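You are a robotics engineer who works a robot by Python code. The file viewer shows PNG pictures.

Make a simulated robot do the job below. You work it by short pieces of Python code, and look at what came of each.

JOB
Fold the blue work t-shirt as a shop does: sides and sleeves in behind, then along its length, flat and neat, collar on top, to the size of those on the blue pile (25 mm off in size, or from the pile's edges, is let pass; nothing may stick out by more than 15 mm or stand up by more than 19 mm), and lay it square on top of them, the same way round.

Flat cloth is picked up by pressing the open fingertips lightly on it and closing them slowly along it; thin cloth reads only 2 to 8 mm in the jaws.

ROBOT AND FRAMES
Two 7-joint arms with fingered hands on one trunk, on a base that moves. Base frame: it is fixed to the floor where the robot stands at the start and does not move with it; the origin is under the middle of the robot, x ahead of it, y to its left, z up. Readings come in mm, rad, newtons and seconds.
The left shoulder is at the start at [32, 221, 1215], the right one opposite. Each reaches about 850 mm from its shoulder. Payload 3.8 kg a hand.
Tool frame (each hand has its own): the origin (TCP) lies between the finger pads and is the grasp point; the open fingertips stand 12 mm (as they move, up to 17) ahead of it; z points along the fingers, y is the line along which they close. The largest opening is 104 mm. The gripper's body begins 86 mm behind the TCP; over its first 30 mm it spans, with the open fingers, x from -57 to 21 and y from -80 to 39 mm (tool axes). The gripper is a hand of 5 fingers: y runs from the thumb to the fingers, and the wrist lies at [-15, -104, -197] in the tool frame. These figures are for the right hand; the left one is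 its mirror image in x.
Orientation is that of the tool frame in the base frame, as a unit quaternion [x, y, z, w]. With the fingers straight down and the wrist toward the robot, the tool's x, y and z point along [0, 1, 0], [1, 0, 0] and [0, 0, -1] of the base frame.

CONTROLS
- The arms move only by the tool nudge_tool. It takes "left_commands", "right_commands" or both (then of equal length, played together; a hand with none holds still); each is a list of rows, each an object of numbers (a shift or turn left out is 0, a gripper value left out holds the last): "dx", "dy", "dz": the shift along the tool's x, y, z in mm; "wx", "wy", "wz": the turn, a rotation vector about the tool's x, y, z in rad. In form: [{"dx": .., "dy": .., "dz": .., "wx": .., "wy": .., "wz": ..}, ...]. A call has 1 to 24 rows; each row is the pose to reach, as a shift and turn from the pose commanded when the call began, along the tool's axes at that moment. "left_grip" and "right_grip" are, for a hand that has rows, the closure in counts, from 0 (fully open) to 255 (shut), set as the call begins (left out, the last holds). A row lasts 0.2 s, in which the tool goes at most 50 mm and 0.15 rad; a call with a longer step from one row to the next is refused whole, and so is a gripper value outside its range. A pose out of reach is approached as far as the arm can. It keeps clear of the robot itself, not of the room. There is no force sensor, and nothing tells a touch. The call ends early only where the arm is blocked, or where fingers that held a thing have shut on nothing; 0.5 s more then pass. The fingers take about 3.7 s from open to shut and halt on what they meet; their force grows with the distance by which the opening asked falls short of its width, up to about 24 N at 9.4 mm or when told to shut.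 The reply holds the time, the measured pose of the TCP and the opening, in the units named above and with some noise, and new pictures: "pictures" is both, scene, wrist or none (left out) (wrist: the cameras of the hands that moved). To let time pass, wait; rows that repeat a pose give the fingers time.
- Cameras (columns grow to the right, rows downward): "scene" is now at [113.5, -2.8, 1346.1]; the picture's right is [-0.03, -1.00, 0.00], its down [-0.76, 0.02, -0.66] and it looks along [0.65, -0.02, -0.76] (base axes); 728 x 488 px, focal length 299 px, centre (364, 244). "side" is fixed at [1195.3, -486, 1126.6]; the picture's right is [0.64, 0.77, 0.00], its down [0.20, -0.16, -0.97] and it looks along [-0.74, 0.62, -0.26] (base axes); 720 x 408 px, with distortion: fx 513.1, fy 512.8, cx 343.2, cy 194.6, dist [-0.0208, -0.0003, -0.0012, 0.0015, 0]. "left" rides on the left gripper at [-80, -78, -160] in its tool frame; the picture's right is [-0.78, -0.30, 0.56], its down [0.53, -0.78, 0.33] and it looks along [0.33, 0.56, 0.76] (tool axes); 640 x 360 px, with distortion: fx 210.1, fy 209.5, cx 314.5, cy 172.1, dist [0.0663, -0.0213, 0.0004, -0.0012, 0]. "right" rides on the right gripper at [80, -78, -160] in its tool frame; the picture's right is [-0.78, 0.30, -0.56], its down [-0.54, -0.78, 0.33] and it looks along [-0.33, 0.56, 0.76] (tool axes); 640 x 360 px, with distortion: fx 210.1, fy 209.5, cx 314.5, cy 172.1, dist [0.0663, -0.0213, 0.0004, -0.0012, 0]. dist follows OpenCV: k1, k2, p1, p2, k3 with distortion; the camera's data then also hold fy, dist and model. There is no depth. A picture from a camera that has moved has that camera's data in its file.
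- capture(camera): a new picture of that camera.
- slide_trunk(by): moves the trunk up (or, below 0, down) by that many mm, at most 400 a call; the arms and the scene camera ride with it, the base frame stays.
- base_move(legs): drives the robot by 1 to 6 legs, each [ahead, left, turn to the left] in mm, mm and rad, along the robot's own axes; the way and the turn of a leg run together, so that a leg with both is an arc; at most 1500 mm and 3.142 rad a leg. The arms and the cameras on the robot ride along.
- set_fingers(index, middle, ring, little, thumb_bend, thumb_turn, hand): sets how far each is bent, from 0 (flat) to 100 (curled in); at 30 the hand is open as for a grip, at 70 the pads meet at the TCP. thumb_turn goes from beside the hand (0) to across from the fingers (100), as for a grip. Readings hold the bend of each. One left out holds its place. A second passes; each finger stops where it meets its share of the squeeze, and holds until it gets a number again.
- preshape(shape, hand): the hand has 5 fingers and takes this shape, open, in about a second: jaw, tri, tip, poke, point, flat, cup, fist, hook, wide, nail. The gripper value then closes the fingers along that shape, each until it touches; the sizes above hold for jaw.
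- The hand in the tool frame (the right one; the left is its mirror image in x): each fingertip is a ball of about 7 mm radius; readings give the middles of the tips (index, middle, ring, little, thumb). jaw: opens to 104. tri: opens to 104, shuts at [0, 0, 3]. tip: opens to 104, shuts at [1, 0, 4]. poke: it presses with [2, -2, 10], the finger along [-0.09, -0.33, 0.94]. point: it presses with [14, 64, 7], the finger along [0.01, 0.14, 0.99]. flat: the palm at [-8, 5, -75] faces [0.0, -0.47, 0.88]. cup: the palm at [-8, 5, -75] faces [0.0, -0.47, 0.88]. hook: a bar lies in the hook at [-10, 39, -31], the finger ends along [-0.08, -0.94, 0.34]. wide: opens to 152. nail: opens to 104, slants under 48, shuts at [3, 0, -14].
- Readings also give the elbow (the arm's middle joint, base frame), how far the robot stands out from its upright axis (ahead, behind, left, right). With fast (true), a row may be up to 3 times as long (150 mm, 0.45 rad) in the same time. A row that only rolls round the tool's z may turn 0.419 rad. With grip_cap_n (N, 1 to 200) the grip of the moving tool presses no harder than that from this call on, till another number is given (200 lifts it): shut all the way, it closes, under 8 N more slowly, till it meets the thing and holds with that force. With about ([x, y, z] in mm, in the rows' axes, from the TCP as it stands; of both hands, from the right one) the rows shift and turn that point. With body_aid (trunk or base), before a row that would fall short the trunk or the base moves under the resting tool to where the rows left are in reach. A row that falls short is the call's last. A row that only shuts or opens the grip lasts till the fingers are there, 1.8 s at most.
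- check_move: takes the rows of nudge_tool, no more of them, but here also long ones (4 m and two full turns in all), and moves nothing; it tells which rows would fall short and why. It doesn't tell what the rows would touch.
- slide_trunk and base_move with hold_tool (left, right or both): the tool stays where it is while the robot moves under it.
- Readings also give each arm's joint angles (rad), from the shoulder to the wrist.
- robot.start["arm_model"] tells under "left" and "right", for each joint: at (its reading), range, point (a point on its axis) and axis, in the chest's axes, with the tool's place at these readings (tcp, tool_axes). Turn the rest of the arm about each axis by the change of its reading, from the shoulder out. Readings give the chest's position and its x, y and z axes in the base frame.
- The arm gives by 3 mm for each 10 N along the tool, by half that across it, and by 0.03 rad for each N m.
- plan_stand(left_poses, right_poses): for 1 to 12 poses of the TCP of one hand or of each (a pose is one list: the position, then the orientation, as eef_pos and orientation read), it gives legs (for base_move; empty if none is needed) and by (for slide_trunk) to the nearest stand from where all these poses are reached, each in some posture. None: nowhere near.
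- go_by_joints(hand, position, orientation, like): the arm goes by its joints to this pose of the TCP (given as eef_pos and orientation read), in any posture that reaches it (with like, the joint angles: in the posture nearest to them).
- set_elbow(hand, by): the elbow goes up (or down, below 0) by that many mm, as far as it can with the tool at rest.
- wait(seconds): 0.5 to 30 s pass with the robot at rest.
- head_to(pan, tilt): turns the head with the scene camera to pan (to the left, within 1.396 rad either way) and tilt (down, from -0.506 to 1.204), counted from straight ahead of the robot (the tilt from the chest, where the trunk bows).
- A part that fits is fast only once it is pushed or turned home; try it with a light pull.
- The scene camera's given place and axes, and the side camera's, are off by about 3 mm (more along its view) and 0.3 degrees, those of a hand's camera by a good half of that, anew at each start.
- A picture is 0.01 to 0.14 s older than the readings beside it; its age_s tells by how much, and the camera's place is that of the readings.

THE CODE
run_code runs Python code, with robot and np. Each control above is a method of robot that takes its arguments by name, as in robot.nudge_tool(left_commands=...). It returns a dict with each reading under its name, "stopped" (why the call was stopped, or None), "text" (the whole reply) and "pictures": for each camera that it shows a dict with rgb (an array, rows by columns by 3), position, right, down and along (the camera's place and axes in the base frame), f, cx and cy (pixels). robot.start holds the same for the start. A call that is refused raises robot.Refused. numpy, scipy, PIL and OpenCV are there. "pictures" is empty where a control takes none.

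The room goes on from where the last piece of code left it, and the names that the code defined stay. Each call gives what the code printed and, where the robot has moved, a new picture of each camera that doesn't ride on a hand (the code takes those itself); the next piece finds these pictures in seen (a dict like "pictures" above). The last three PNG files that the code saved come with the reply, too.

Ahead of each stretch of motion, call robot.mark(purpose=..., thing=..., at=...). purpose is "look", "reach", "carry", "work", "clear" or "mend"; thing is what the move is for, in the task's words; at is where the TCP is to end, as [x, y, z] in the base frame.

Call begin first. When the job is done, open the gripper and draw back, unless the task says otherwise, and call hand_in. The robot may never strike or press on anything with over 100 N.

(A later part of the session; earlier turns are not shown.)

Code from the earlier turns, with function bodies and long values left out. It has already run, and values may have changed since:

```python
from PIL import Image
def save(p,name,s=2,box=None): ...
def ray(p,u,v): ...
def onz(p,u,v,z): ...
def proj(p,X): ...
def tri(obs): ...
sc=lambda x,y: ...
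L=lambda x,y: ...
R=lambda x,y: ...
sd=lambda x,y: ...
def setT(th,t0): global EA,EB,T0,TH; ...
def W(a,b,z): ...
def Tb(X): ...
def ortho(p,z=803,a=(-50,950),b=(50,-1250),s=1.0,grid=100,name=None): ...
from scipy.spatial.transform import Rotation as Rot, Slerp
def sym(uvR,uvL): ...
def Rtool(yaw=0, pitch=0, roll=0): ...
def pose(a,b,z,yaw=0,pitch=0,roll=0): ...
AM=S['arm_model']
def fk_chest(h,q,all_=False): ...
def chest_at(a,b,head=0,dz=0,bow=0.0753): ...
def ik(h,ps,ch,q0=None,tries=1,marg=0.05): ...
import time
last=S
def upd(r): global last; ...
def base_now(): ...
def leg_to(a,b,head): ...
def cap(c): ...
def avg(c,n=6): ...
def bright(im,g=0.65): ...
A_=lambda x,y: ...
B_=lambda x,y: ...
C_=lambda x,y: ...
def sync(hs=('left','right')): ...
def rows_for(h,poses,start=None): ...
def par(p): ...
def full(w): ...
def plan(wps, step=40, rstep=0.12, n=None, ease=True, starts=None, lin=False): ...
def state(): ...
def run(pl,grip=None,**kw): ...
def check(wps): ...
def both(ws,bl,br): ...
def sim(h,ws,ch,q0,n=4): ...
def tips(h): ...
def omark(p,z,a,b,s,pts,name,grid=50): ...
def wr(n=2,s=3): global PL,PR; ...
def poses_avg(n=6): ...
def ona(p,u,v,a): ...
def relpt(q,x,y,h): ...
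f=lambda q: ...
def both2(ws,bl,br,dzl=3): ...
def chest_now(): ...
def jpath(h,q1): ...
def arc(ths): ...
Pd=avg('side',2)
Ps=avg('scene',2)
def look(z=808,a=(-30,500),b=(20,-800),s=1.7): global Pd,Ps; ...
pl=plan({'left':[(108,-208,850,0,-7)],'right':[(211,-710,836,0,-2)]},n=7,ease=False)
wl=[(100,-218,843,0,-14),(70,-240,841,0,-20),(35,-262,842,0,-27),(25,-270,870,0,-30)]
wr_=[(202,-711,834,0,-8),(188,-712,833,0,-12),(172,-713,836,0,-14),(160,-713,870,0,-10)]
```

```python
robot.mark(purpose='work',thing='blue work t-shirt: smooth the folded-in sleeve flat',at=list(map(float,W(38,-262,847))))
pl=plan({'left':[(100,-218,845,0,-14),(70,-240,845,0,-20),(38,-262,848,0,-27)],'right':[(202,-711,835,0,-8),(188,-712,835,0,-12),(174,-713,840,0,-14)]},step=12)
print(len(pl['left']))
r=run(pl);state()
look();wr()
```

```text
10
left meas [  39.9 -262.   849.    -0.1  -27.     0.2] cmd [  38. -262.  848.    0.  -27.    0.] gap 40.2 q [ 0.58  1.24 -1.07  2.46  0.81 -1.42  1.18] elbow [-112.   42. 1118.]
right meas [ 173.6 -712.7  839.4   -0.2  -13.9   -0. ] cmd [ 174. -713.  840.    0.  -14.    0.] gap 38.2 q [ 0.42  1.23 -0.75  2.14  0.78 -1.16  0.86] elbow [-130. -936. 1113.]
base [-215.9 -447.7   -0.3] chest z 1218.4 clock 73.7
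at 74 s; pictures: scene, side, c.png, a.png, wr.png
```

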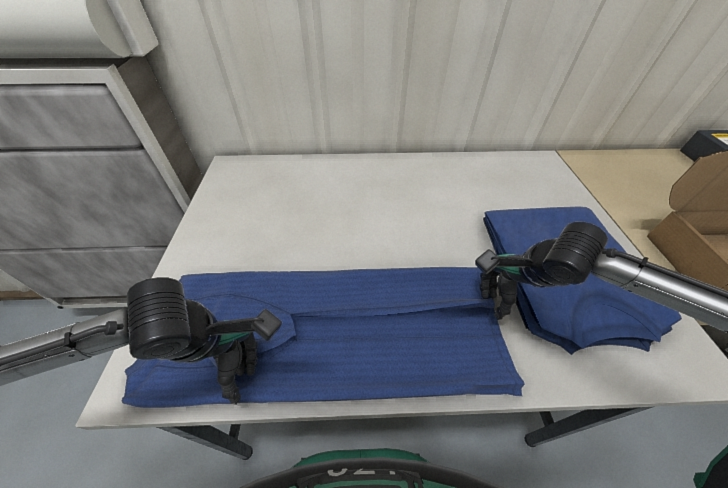

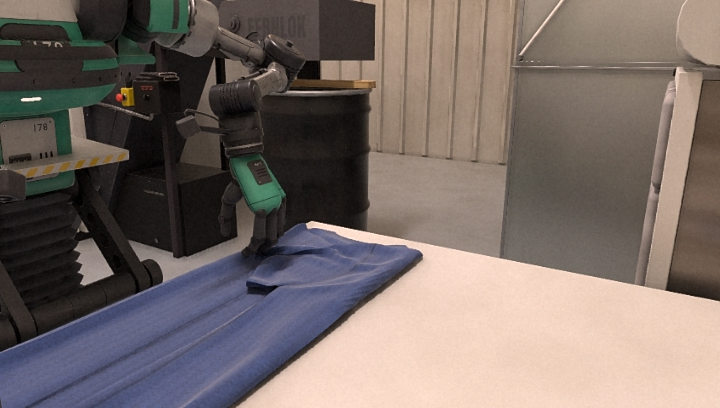

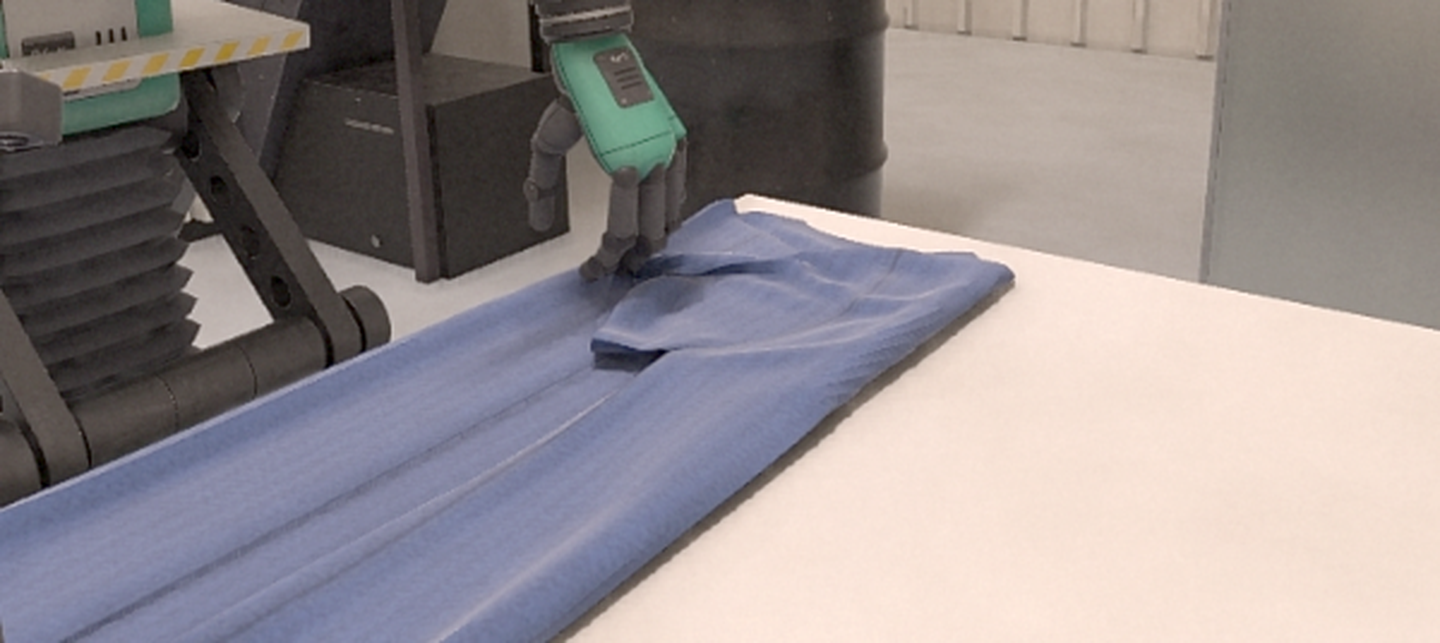

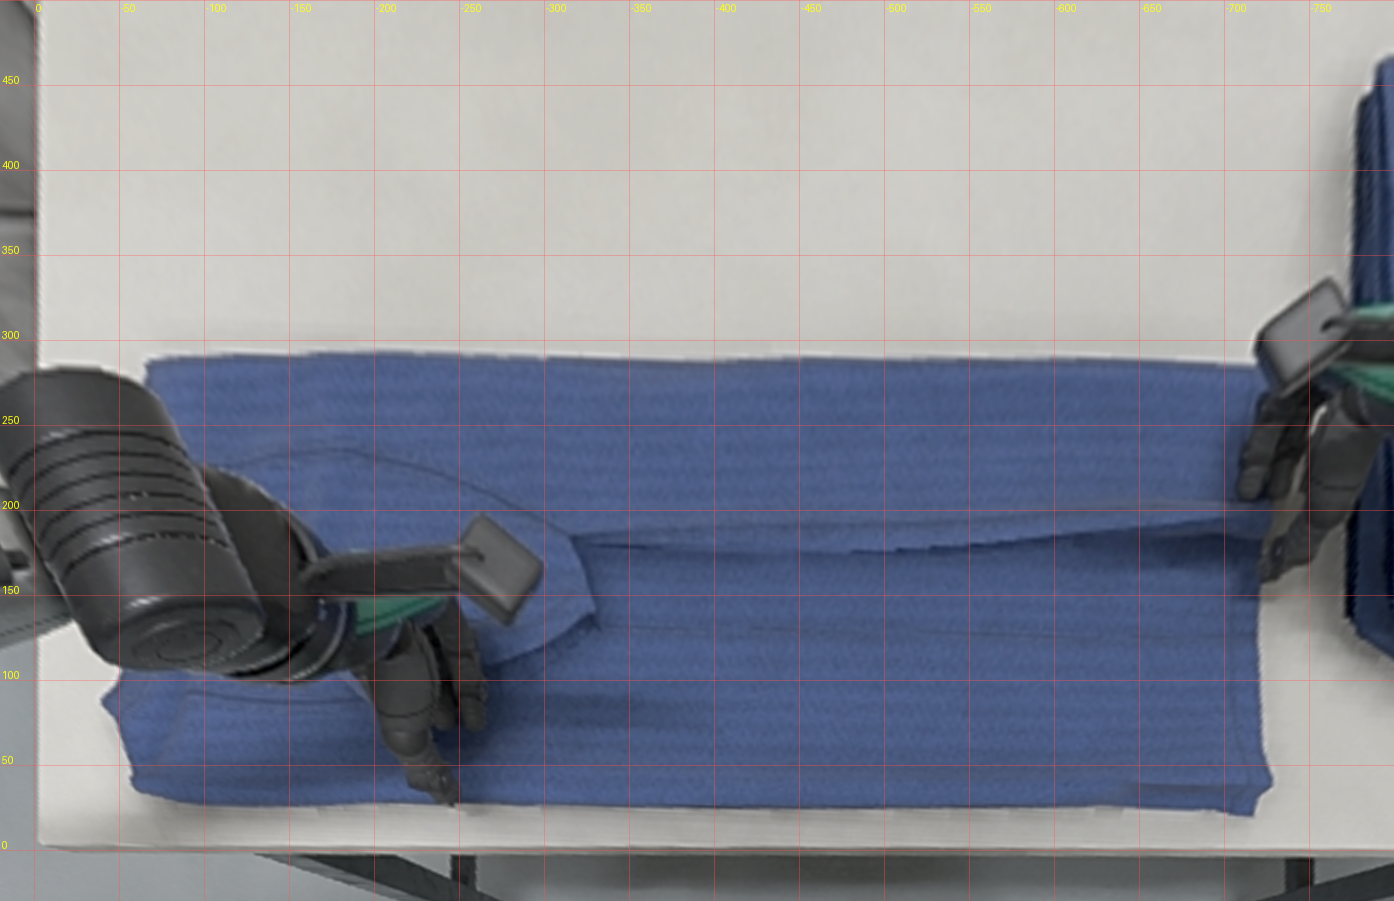

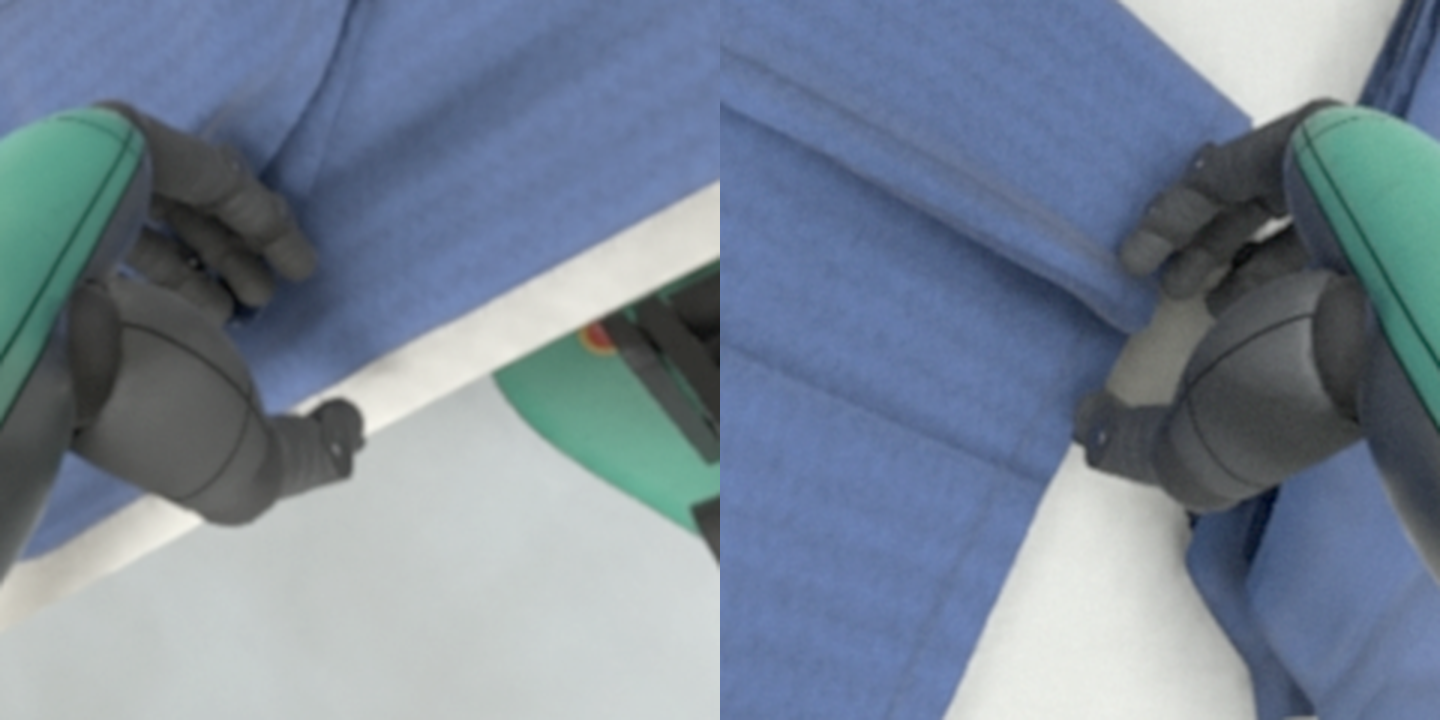

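```python
QN=[0.9,0.9,-0.8,1.7,0.7,-1.1,0.6]
def evalpath(h,ws,ch,q0=QN,n=2):
    q=np.array(q0);prev=None;emax=0;out=[];lo,hi=np.array(AM[h]['range']).T
    for w in ws:
        w=full(w)
        for x in ([w] if prev is None else np.linspace(prev,w,n+1)[1:]):
            e,q=ik(h,pose(*x),ch,q0=q);emax=max(emax,e)
        prev=w
        p=pose(*w);Rt=Rot.from_quat(p[3:]);wrist=np.array(p[:3])+Rt.apply([15 if h=='left' else -15,-104,-197])
        wc=ch[1].T@(wrist-ch[0])
        out.append((q.copy(),wc))
    marg=min(min((o[0]-lo).min(),(hi-o[0]).min()) for o in out)
    return emax,marg,out
t=time.time()
for head in (40,55,70):
  for ab in (-290,-340):
    for bb in (-780,-860,-940):
        ch=chest_at(ab,bb,head)
        eL,mL,oL=evalpath('left',[(63,-700,822,75),(63,-400,1130,75)],ch)
        eR,mR,oR=evalpath('right',[(253,-700,820,105),(253,-400,1130,105)],ch)
        print(head,ab,bb,'L',round(eL),round(mL,2),[o[1].round(0) for o in oL],'R',round(eR),round(mR,2),[o[1].round(0) for o in oR])
print(time.time()-t)
```

```text
40 -290 -780 L 0 0.05 [array([ 249., -213., -180.]), array([418.,  17., 141.])] R 0 0.55 [array([ 458., -388., -167.]), array([ 627., -159.,  157.])]
40 -290 -860 L 0 0.05 [array([ 301., -152., -176.]), array([470.,  78., 145.])] R 31 0.16 [array([ 509., -327., -163.]), array([678., -97., 161.])]
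40 -290 -940 L 0 0.09 [array([ 352.,  -90., -173.]), array([521., 139., 149.])] R 74 0.16 [array([ 560., -266., -159.]), array([729., -36., 165.])]
40 -340 -780 L 8 0.05 [array([ 288., -245., -177.]), array([457., -15., 144.])] R 15 0.16 [array([ 496., -420., -164.]), array([ 665., -191.,  160.])]
40 -340 -860 L 0 0.09 [array([ 339., -184., -174.]), array([508.,  46., 148.])] R 53 0.16 [array([ 547., -359., -160.]), array([ 716., -129.,  164.])]
40 -340 -940 L 0 0.15 [array([ 390., -123., -170.]), array([559., 107., 152.])] R 95 0.16 [array([ 599., -298., -156.]), array([768., -68., 168.])]
55 -290 -780 L 36 0.05 [array([ 187., -265., -185.]), array([408., -93., 141.])] R 0 0.63 [array([ 343., -488., -175.]), array([ 565., -316.,  152.])]
55 -290 -860 L 0 0.1 [array([ 252., -219., -180.]), array([474., -47., 146.])] R 0 0.52 [array([ 408., -442., -170.]), array([ 630., -270.,  157.])]
55 -290 -940 L 0 0.24 [array([ 317., -173., -175.]), array([539.,  -1., 150.])] R 35 0.16 [array([ 473., -396., -165.]), array([ 695., -224.,  162.])]
55 -340 -780 L 47 0.05 [array([ 215., -306., -183.]), array([ 437., -134.,  143.])] R 0 0.54 [array([ 371., -529., -173.]), array([ 593., -357.,  155.])]
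55 -340 -860 L 17 0.05 [array([ 281., -260., -178.]), array([502., -88., 148.])] R 15 0.16 [array([ 437., -483., -168.]), array([ 658., -311.,  159.])]
55 -340 -940 L 0 0.08 [array([ 346., -214., -173.]), array([568., -42., 153.])] R 55 0.16 [array([ 502., -437., -163.]), array([ 724., -265.,  164.])]
70 -290 -780 L 45 0.05 [array([ 113., -298., -191.]), array([ 371., -196.,  138.])] R 0 0.44 [array([ 206., -555., -186.]), array([ 464., -452.,  145.])]
70 -290 -860 L 24 0.05 [array([ 188., -271., -185.]), array([ 446., -169.,  143.])] R 0 0.56 [array([ 281., -527., -180.]), array([ 539., -425.,  150.])]
70 -290 -940 L 5 0.05 [array([ 263., -244., -179.]), array([ 521., -141.,  149.])] R 0 0.35 [array([ 356., -500., -174.]), array([ 614., -398.,  156.])]
70 -340 -780 L 75 0.05 [array([ 130., -345., -189.]), array([ 388., -243.,  139.])] R 0 0.3 [array([ 223., -602., -184.]), array([ 481., -499.,  146.])]
70 -340 -860 L 55 0.05 [array([ 205., -318., -184.]), array([ 463., -215.,  145.])] R 0 0.37 [array([ 298., -574., -179.]), array([ 556., -472.,  152.])]
70 -340 -940 L 38 0.05 [array([ 280., -291., -178.]), array([ 538., -188.,  150.])] R 19 0.16 [array([ 373., -547., -173.]), array([ 631., -444.,  157.])]
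4.507659435272217
at 74 s; pictures: none, as the robot has not moved
```

```python
def wristc(h,w,ch):
    p=pose(*full(w));Rt=Rot.from_quat(p[3:]);wrist=np.array(p[:3])+Rt.apply([15 if h=='left' else -15,-104,-197])
    return ch[1].T@(wrist-ch[0])
def score(Lw,Rw,ch):
    s=1e9
    for h,ws in (('left',Lw),('right',Rw)):
        sg=1 if h=='left' else -1
        for w in ws:
            c=wristc(h,w,ch);d=np.linalg.norm(c-[40,221*sg,0])
            s=min(s,600-d,d-260,c[0]-270 if abs(c[1])<260 else 1e9,(sg*c[1]+170))
    return s
def search(Lw,Rw,As,Bs,Hs,top=6):
    res=[(score(Lw,Rw,chest_at(a,b,h)),a,b,h) for a in As for b in Bs for h in Hs]
    res.sort(reverse=True);return res[:top]
up=([(63,-700,822,70),(63,-420,1120,70,30)],[(253,-700,820,100),(253,-420,1120,100,30)])
dn=([(63,-420,1120,70,0),(63,-85,845,70,0)],[(253,-420,1120,100,0),(253,-85,845,100,0)])
dn2=([(63,-330,1060,70,0),(63,-85,845,70,0)],[(253,-330,1060,100,0),(253,-85,845,100,0)])
up2=([(63,-700,822,70),(63,-500,1060,70,20)],[(253,-700,820,100),(253,-500,1060,100,20)])
for nm,x in (('up',up),('up2',up2),('dn',dn),('dn2',dn2)):
    print(nm,[tuple(np.round(r)) for r in np.array(search(*x,(-230,-260,-290,-320),range(-1100,-100,30),range(0,75,10),5))])
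```

```text
up [(np.float64(35.0), np.float64(-230.0), np.float64(-980.0), np.float64(60.0)), (np.float64(26.0), np.float64(-230.0), np.float64(-1040.0), np.float64(70.0)), (np.float64(24.0), np.float64(-260.0), np.float64(-920.0), np.float64(50.0)), (np.float64(24.0), np.float64(-230.0), np.float64(-950.0), np.float64(50.0)), (np.float64(21.0), np.float64(-260.0), np.float64(-980.0), np.float64(60.0))]
up2 [(np.float64(61.0), np.float64(-230.0), np.float64(-1010.0), np.float64(60.0)), (np.float64(49.0), np.float64(-230.0), np.float64(-980.0), np.float64(50.0)), (np.float64(47.0), np.float64(-260.0), np.float64(-950.0), np.float64(50.0)), (np.float64(42.0), np.float64(-260.0), np.float64(-1010.0), np.float64(60.0)), (np.float64(39.0), np.float64(-230.0), np.float64(-1040.0), np.float64(60.0))]
dn [(np.float64(-28.0), np.float64(-230.0), np.float64(-320.0), np.float64(0.0)), (np.float64(-38.0), np.float64(-260.0), np.float64(-350.0), np.float64(10.0)), (np.float64(-40.0), np.float64(-230.0), np.float64(-680.0), np.float64(70.0)), (np.float64(-41.0), np.float64(-260.0), np.float64(-620.0), np.float64(60.0)), (np.float64(-42.0), np.float64(-230.0), np.float64(-350.0), np.float64(0.0))]
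dn2 [(np.float64(2.0), np.float64(-230.0), np.float64(-620.0), np.float64(70.0)), (np.float64(-2.0), np.float64(-230.0), np.float64(-590.0), np.float64(60.0)), (np.float64(-9.0), np.float64(-260.0), np.float64(-530.0), np.float64(50.0)), (np.float64(-11.0), np.float64(-260.0), np.float64(-560.0), np.float64(60.0)), (np.float64(-13.0), np.float64(-290.0), np.float64(-500.0), np.float64(50.0))]
at 74 s; pictures: none, as the robot has not moved
```

```python
Lw=[(90,-300,900,-15,-18),(100,-480,930,-55,-5),(70,-660,880,-82),(65,-697,822,-85),(65,-600,925,-85),(65,-400,1100,-85)]
Rw=[(185,-712,880,10,-10),(215,-705,900,50,0),(238,-697,870,82),(240,-697,818,85),(240,-600,921,85),(240,-400,1096,85)]
check({'left':Lw,'right':Rw})
for st in ((-216,-448),(-280,-490)):
    print(st)
    sim('left',Lw[1:],chest_at(*st),last['left_joint angles'])
    sim('right',Rw,chest_at(*st),last['right_joint angles'])
st=(-280,-190)
print(st)
sim('left',[(65,-400,1100,-85),(65,-250,980,-85),(65,-100,845,-85),(65,-50,845,-85)],chest_at(*st),QN)
sim('right',[(240,-400,1100,85),(240,-250,980,85),(240,-100,845,85),(240,-50,845,85)],chest_at(*st),QN)
```

```text
every row is in reach
left fingertips at the last pose, as now bent (base frame): [[561.0, -266.0, 1096.0], [577.0, -259.0, 1096.0], [592.0, -252.0, 1100.0], [606.0, -249.0, 1112.0], [545.0, -213.0, 1097.0]]
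right fingertips at the last pose, as now bent (base frame): [[707.0, -159.0, 1092.0], [724.0, -156.0, 1092.0], [740.0, -152.0, 1096.0], [754.0, -147.0, 1109.0], [725.0, -212.0, 1093.0]]
(-216, -448)
   [ 100. -480.  930.  -55.   -5.    0.] 0.0 [ 0.96  0.61 -1.24  2.29  0.79 -1.37  0.55]
   [  70. -660.  880.  -82.    0.    0.] 0.0 [ 0.98  0.09 -1.43  1.78  0.82 -1.11  0.16]
   [  65. -697.  822.  -85.    0.    0.] 0.0 [ 0.92 -0.03 -1.51  1.55  0.81 -0.98  0.06]
   [  65. -600.  925.  -85.    0.    0.] 0.0 [ 1.03  0.28 -1.36  2.02  0.96 -1.19  0.12]
   [  65. -400. 1100.  -85.    0.    0.] 0.0 [ 1.15  0.88 -0.77  2.42  1.7  -1.42 -0.04]
   [ 185. -712.  880.   10.  -10.    0.] 0.0 [ 0.45  1.33 -0.7   2.2   0.9  -1.08  0.7 ]
   [ 215. -705.  900.   50.    0.    0.] 0.0 [ 0.48  1.33 -0.65  2.01  1.51 -0.84 -0.4 ]
   [ 238. -697.  870.   82.    0.    0.] 0.0 [ 0.65  1.03 -0.71  1.64  1.69 -1.23 -1.13]
   [ 240. -697.  818.   85.    0.    0.] 0.0 [ 0.63  0.94 -0.75  1.51  1.67 -1.21 -1.27]
   [ 240. -600.  921.   85.    0.    0.] 0.0 [ 0.81  0.87 -0.78  1.76  1.57 -1.31 -0.87]
   [ 240. -400. 1096.   85.    0.    0.] 0.0 [ 1.29  0.34 -0.9   1.64  1.46 -1.51 -0.34]
(-280, -490)
   [ 100. -480.  930.  -55.   -5.    0.] 0.0 [ 0.96  0.71 -1.14  2.16  0.94 -1.27  0.33]
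   [  70. -660.  880.  -82.    0.    0.] 0.0 [ 0.99  0.21 -1.33  1.73  0.97 -1.08 -0.04]
   [  65. -697.  822.  -85.    0.    0.] 0.0 [ 0.94  0.08 -1.41  1.51  0.95 -0.96 -0.16]
   [  65. -600.  925.  -85.    0.    0.] 0.0 [ 1.03  0.4  -1.26  1.94  1.12 -1.16 -0.1 ]
   [  65. -400. 1100.  -85.    0.    0.] 0.0 [ 1.16  0.96 -0.76  2.22  1.78 -1.43 -0.3 ]
   [ 185. -712.  880.   10.  -10.    0.] 0.0 [ 0.65  1.01 -0.78  1.99  0.83 -1.26  0.62]
   [ 215. -705.  900.   50.    0.    0.] 0.0 [ 0.68  1.01 -0.72  1.8   1.34 -1.03 -0.36]
   [ 238. -697.  870.   82.    0.    0.] 0.0 [ 0.84  0.77 -0.78  1.38  1.58 -1.31 -1.12]
   [ 240. -697.  818.   85.    0.    0.] 0.0 [ 0.82  0.7  -0.81  1.24  1.57 -1.28 -1.28]
   [ 240. -600.  921.   85.    0.    0.] 0.0 [ 0.97  0.62 -0.84  1.46  1.5  -1.36 -0.91]
   [ 240. -400. 1096.   85.    0.    0.] 0.0 [ 1.39  0.13 -0.92  1.24  1.42 -1.48 -0.51]
(-280, -190)
   [  65. -400. 1100.  -85.    0.    0.] 0.0 [ 1.63  0.07 -1.32  1.66  1.51 -1.18  0.11]
   [  65. -250.  980.  -85.    0.    0.] 0.0 [ 1.39  0.62 -1.43  2.08  1.41 -1.02 -0.05]
   [  65. -100.  845.  -85.    0.    0.] 0.0 [ 1.13  1.06 -1.56  2.09  1.48 -0.75 -0.58]
   [ 65. -50. 845. -85.   0.   0.] 0.0 [ 1.12  1.2  -1.54  2.09  1.63 -0.76 -0.79]
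   [ 240. -400. 1100.   85.    0.    0.] 0.0 [ 1.29  0.8  -0.78  1.42  1.76 -1.66 -0.89]
   [ 240. -250.  980.   85.    0.    0.] 0.0 [ 1.14  0.56 -0.95  1.48  1.54 -1.36 -0.75]
   [ 240. -100.  845.   85.    0.    0.] 0.0 [ 1.07  0.15 -1.15  1.09  1.36 -1.07 -0.78]
   [240. -50. 845.  85.   0.   0.] 0.0 [ 1.1  -0.01 -1.17  0.92  1.34 -1.03 -0.78]
at 74 s; pictures: scene, side
```

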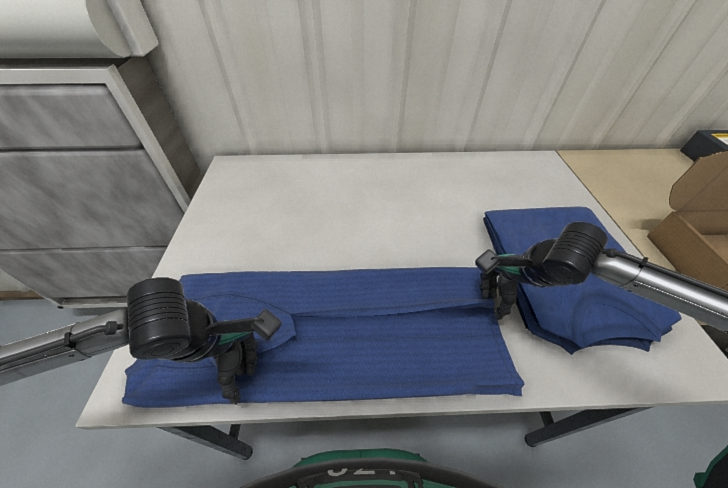

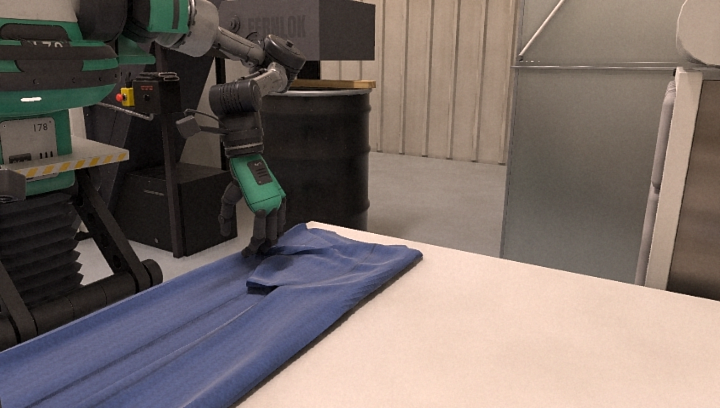

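```python
robot.mark(purpose='reach',thing='blue work t-shirt, hem corners',at=list(map(float,W(240,-697,818))))
pl=plan({'left':[(58,-265,875,-2,-25),(92,-335,915,-20,-16),(92,-520,922,-58,-4),(66,-694,858,-85,0)],
         'right':[(178,-713,862,2,-12),(192,-710,888,20,-8),(220,-703,892,55,-2),(240,-697,855,85,0)]},step=42,rstep=0.125)
print(len(pl['left']))
r=run(pl,grip=155);state()
look(z=810)
PL=avg('left',3);PR=avg('right',3)
omark(PL,809,(-10,320),(-480,-800),2.2,tips('left'),'l.png',grid=50)
omark(PR,807,(-10,320),(-480,-800),2.2,tips('right'),'r.png',grid=50)
def side2(f1,f2,out):
    a,b=Image.open(f1),Image.open(f2);im=Image.new('RGB',(a.width+b.width,max(a.height,b.height)));im.paste(a,(0,0));im.paste(b,(a.width,0));im.save(out)
import os
side2('l.png','r.png','lr.png');os.remove('l.png');os.remove('r.png')
```

```text
16
left meas [  67.3 -694.3  857.7  -84.9    0.    -0.4] cmd [  66. -694.  858.  -85.   -0.    0.] gap 41.3 q [ 0.93 -0.03 -1.43  1.6   0.83 -1.07  0.05] elbow [  37. -262. 1028.]
right meas [ 239.  -697.1  855.1   84.9   -0.    -0.1] cmd [ 240. -697.  855.   85.   -0.    0.] gap 39.8 q [ 0.67  0.97 -0.73  1.57  1.68 -1.27 -1.22] elbow [ -70. -897. 1079.]
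base [-215.9 -447.7   -0.3] chest z 1218.7 clock 78.0
at 78 s; pictures: scene, side, c.png, a.png, lr.png
```

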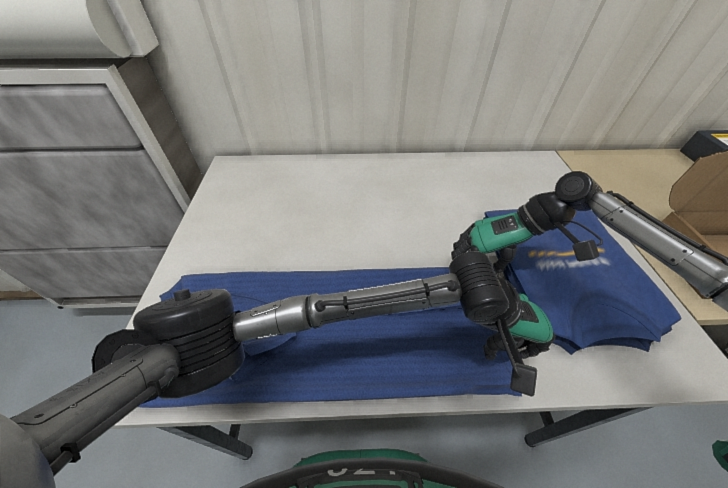

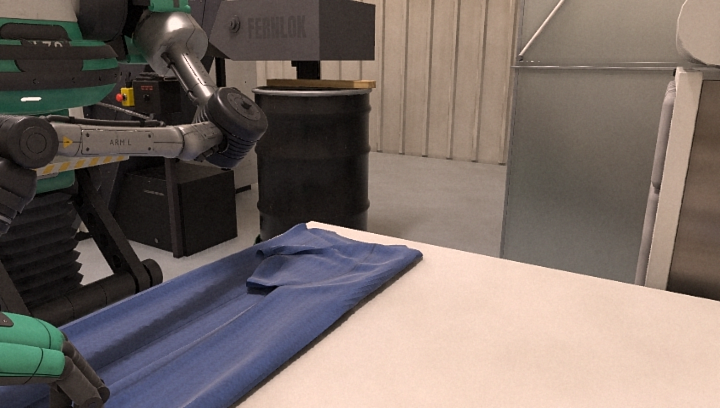

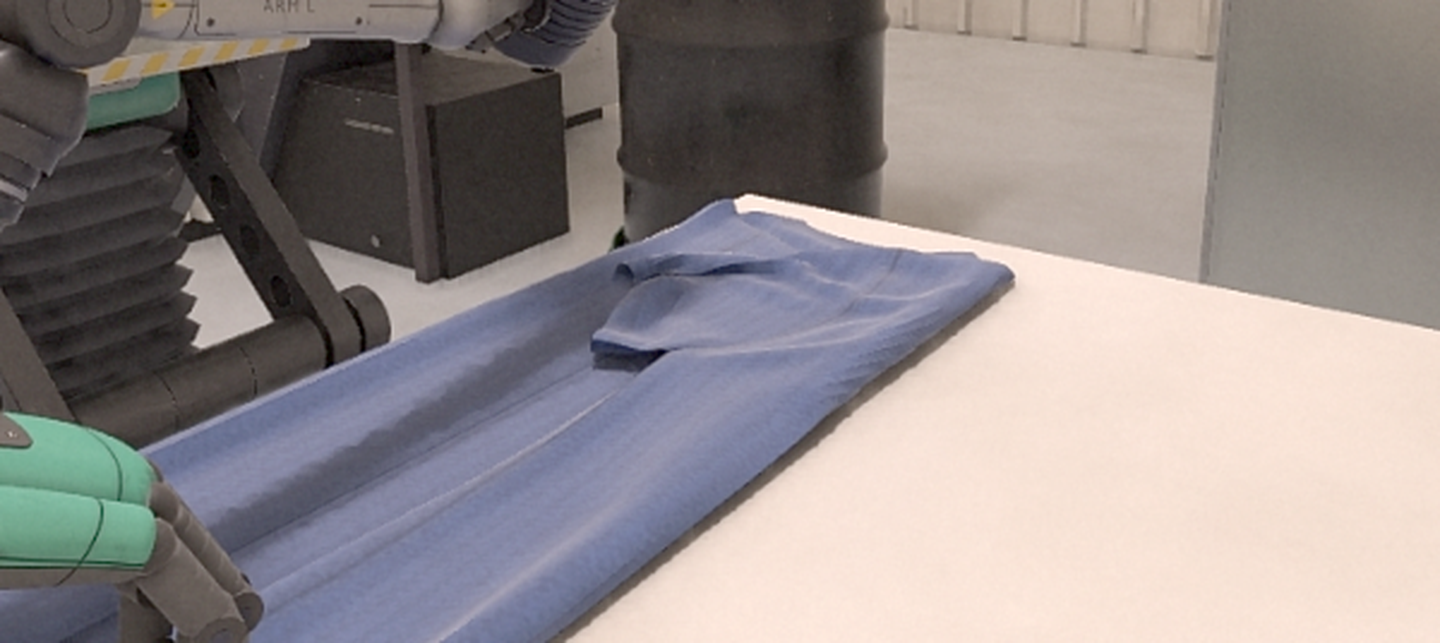

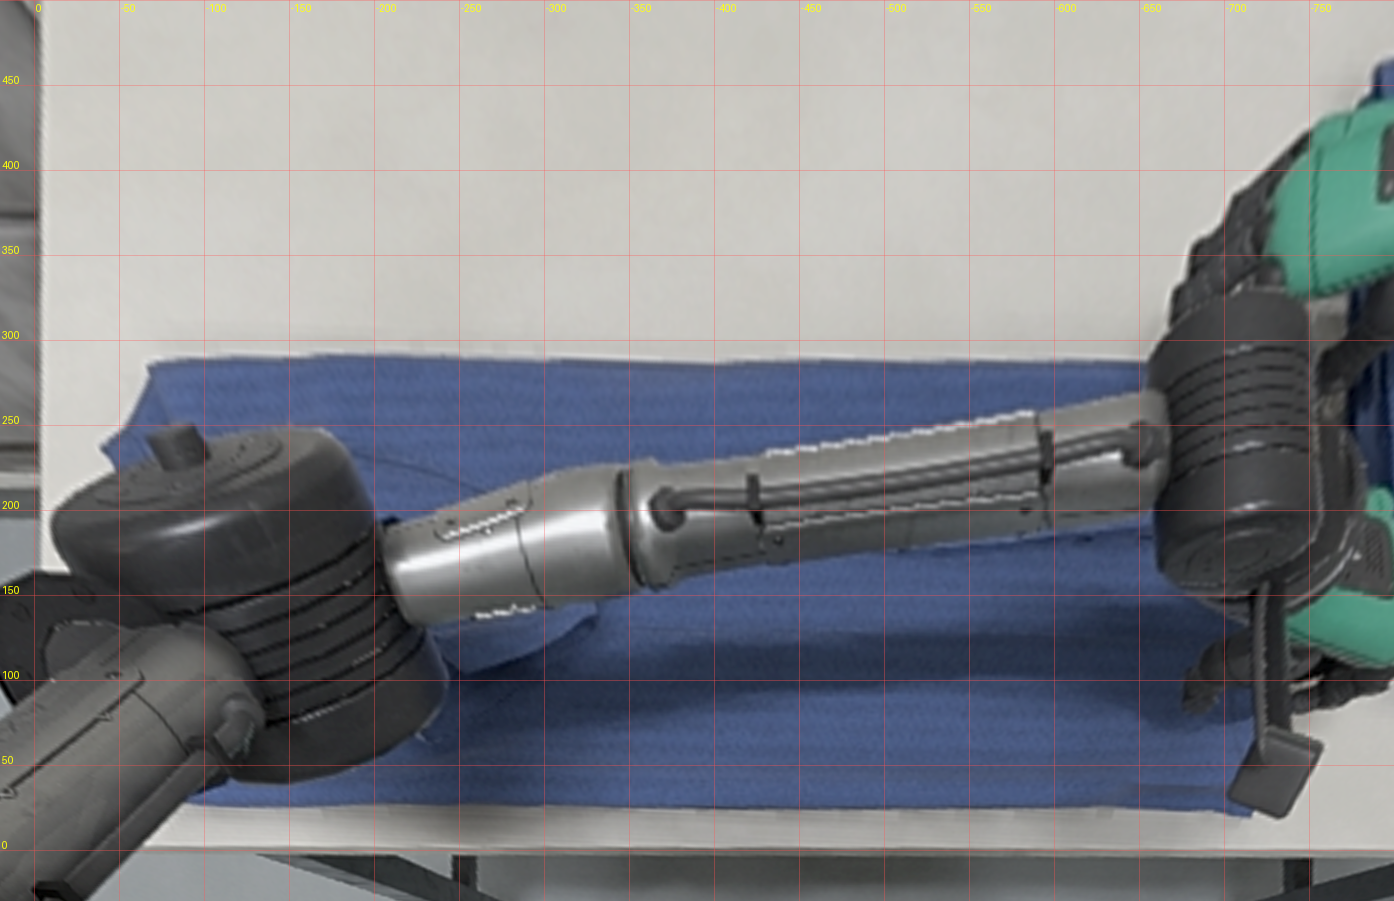

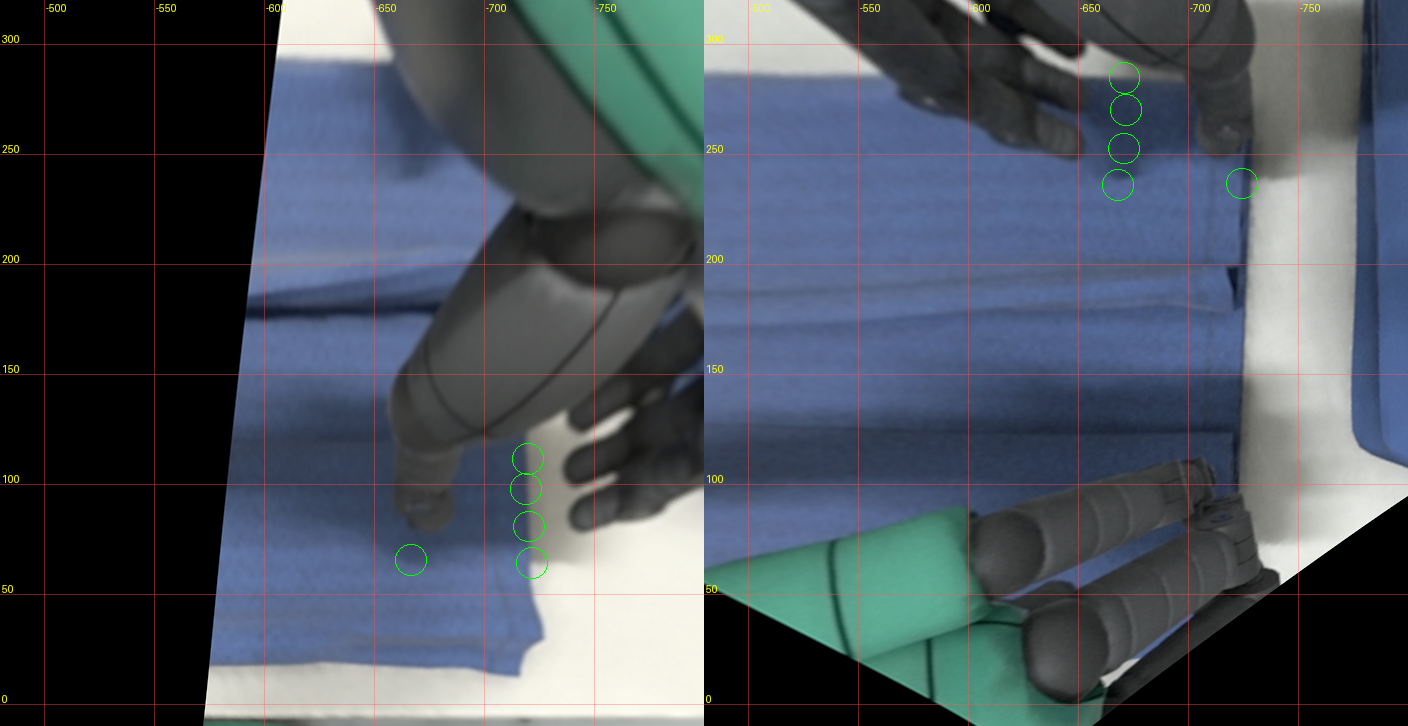

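```python
Pd=avg('side',8);save(bright(Pd['rgb'],0.6),'c.png',7,(230,210,430,320))
PR=avg('right',6);save(bright(PR['rgb'],0.6),'r.png',2.2)
```

```text
at 78 s; pictures: c.png, r.png
```

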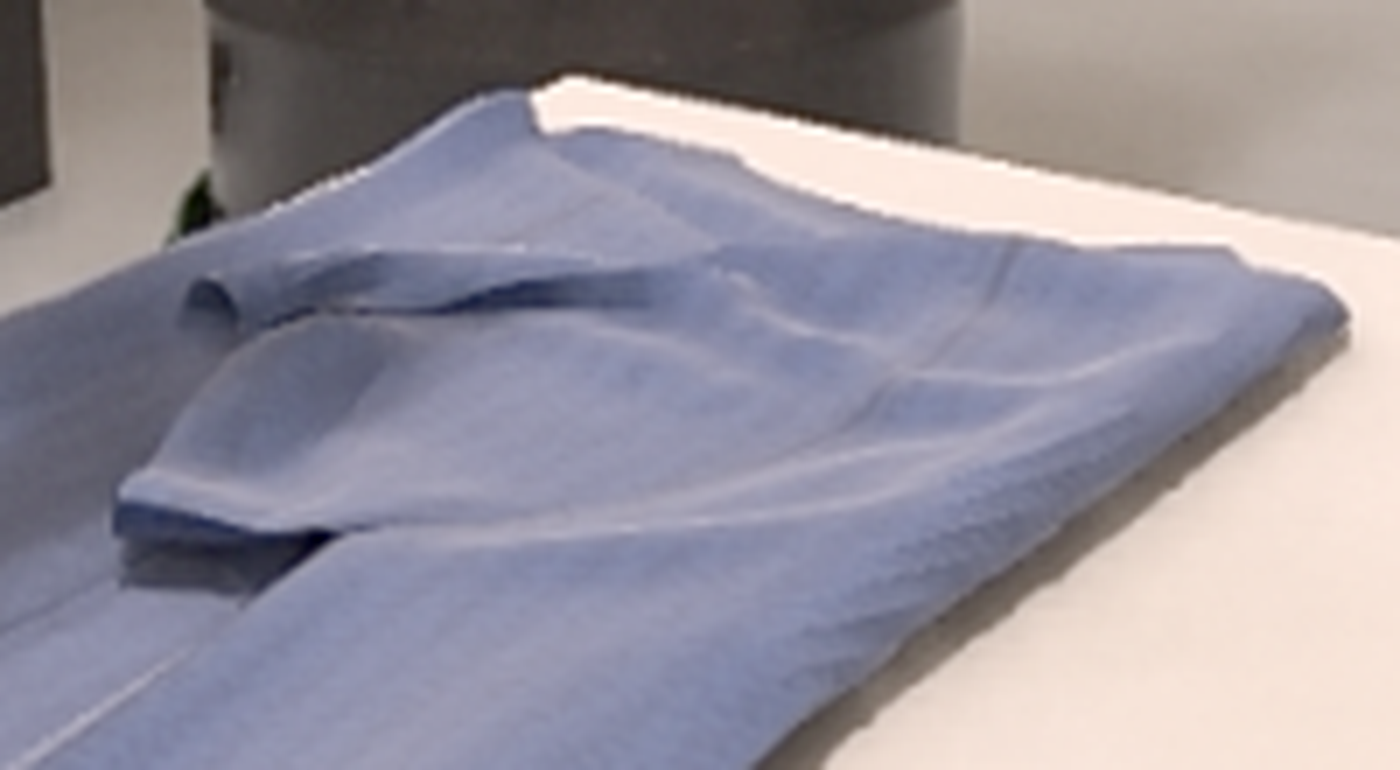

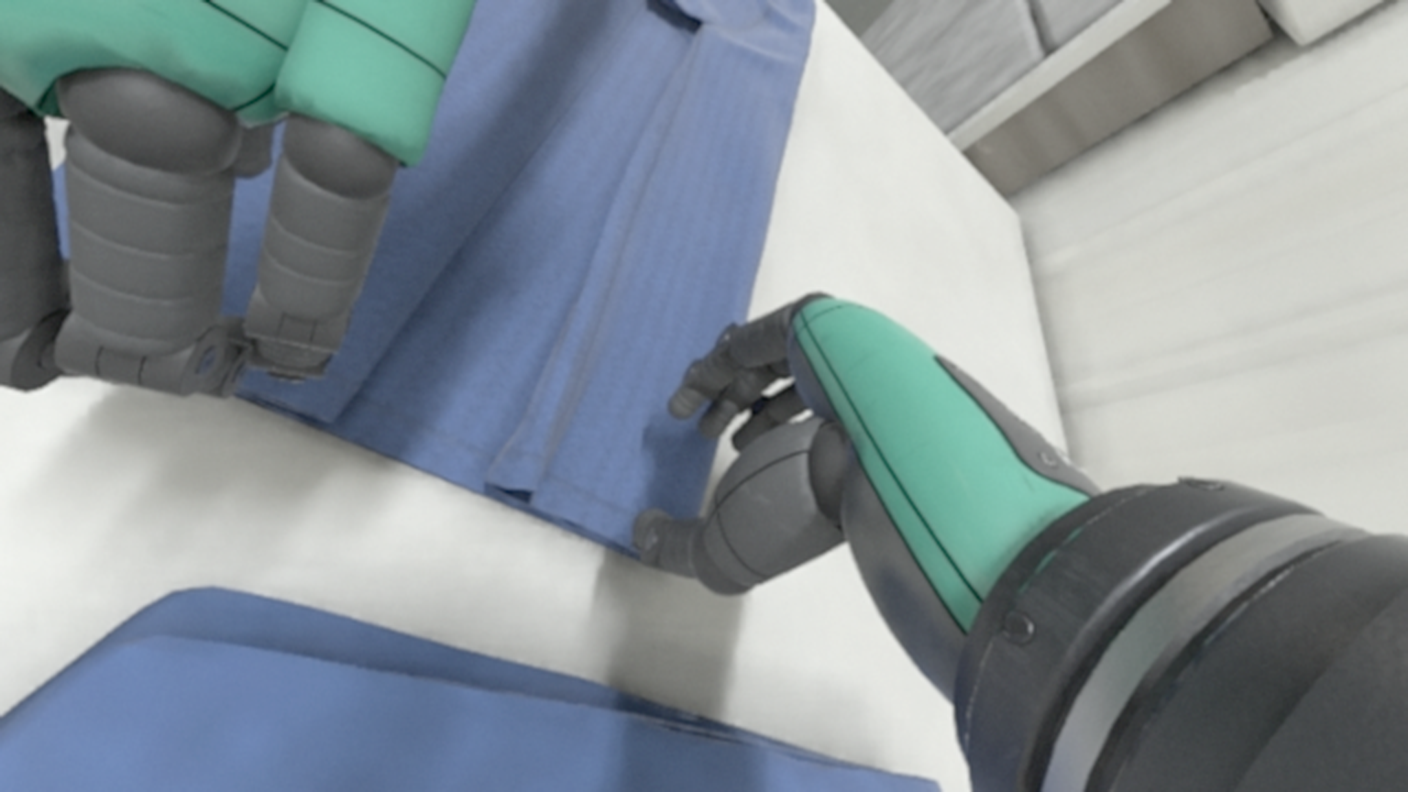

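```python
pl=plan({'left':[(64,-698,830,-85,-2),(64,-698,818,-85,-2)],'right':[(239,-703,827,85,2),(239,-703,814,85,2)]},step=10)
r=run(pl);state();wr()
```

```text
left meas [  64.9 -698.1  818.1  -84.9   -2.    -0.1] cmd [  64. -698.  818.  -85.   -2.   -0.] gap 41.7 q [ 0.96 -0.06 -1.54  1.5   0.85 -0.97  0.08] elbow [  40. -272. 1033.]
right meas [ 238.5 -702.7  817.3   85.1    2.2   -0.2] cmd [ 239. -703.  814.   85.    2.    0.] gap 41.0 q [ 0.62  0.93 -0.72  1.47  1.71 -1.23 -1.34] elbow [ -73. -890. 1064.]
base [-215.9 -447.7   -0.4] chest z 1217.6 clock 80.1
at 80 s; pictures: scene, side, wr.png
```

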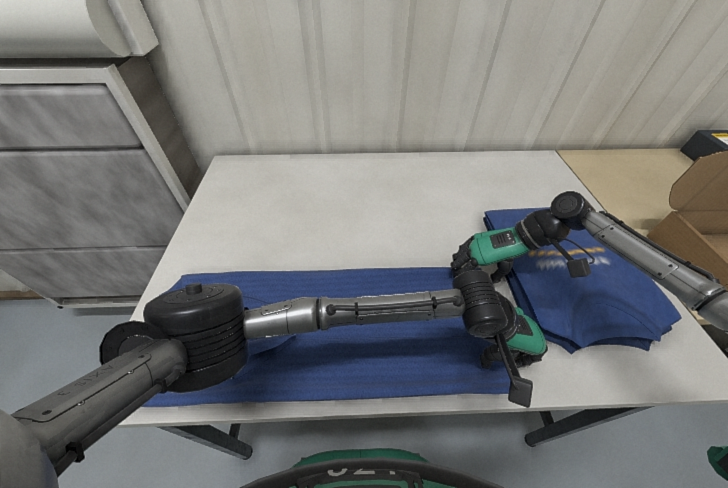

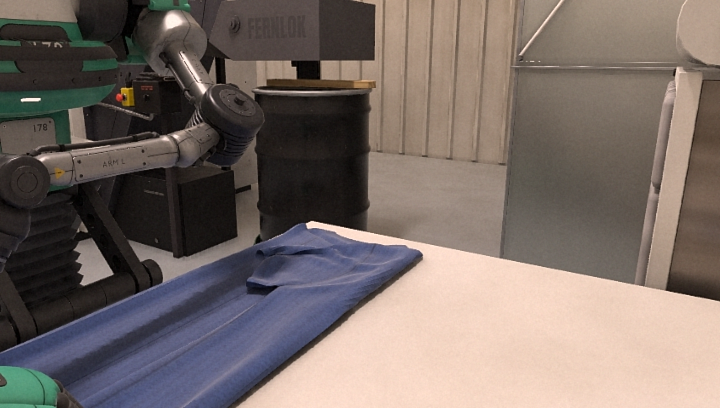

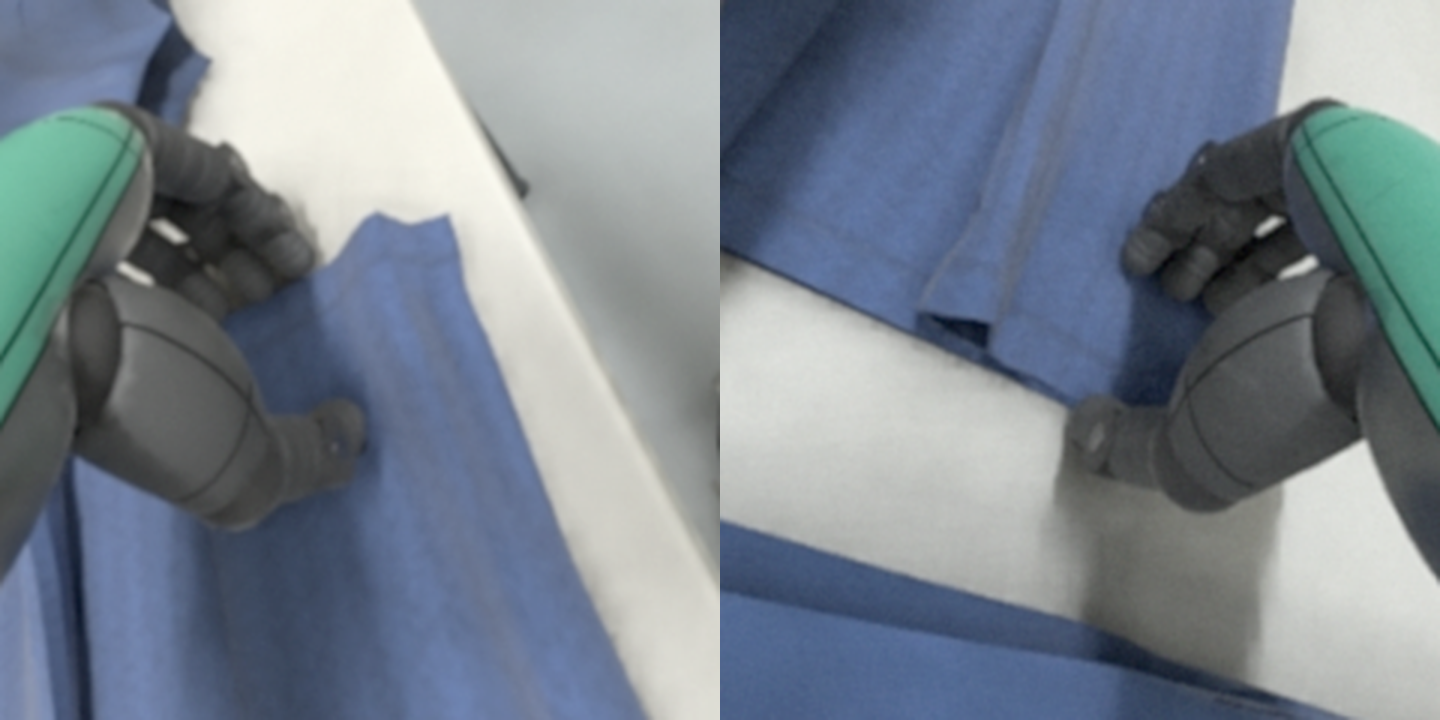

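```python
r=run({'left':[pose(64,-698,815,-85,-2),pose(64,-698,812,-85,-2)]});state()
lag=last['left_eef_pos'][2]-812
print(lag)
if lag>1.5:
    zl=last['left_eef_pos'][2]-3.5
    sh=[2.5,5,7.5,10,12.5,14,14,14,14]
    pl={'left':[pose(64,-698+s,zl,-85,-2) for s in sh],'right':[pose(239,-703+s,813.5,85,2) for s in sh]}
    r=run(pl,grip=255);state();print(r['left_fingertips'],r['right_fingertips'])
wr()
```

```text
left meas [  64.7 -699.2  815.9  -84.9   -2.    -0.1] cmd [  64. -698.  812.  -85.   -2.   -0.] gap 40.6 q [ 0.96 -0.06 -1.54  1.48  0.84 -0.97  0.07] elbow [  40. -274. 1033.]
right meas [ 238.3 -702.5  817.4   85.1    2.3   -0.4] cmd [ 239. -703.  814.   85.    2.    0.] gap 40.6 q [ 0.62  0.93 -0.72  1.47  1.71 -1.23 -1.34] elbow [ -73. -890. 1064.]
base [-215.9 -447.7   -0.3] chest z 1217.7 clock 81.0
3.8999999999999773
left meas [  64.  -684.4  816.7  -85.    -2.    -0.1] cmd [  64.  -684.   812.4  -85.    -2.    -0. ] gap 0.0 q [ 0.96 -0.01 -1.54  1.54  0.84 -0.98  0.08] elbow [  41. -259. 1031.]
right meas [ 238.8 -688.4  818.    85.1    2.2   -0.4] cmd [ 239.  -689.   813.5   85.     2.     0. ] gap 0.0 q [ 0.62  0.92 -0.73  1.49  1.69 -1.22 -1.3 ] elbow [ -69. -887. 1061.]
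base [-215.9 -447.7   -0.4] chest z 1217.7 clock 83.3
[[-5.9, 3.8, 5.3], [14.5, 3.3, 5.0], [28.4, 0.6, 1.6], [42.5, 2.0, -12.2], [0.2, -14.0, 4.5]] [[4.2, 3.4, 3.5], [-10.5, 4.2, 3.4], [-28.0, 0.9, 0.7], [-42.8, 1.8, -12.4], [0.3, -12.9, 4.0]]
at 84 s; pictures: scene, side, wr.png
```

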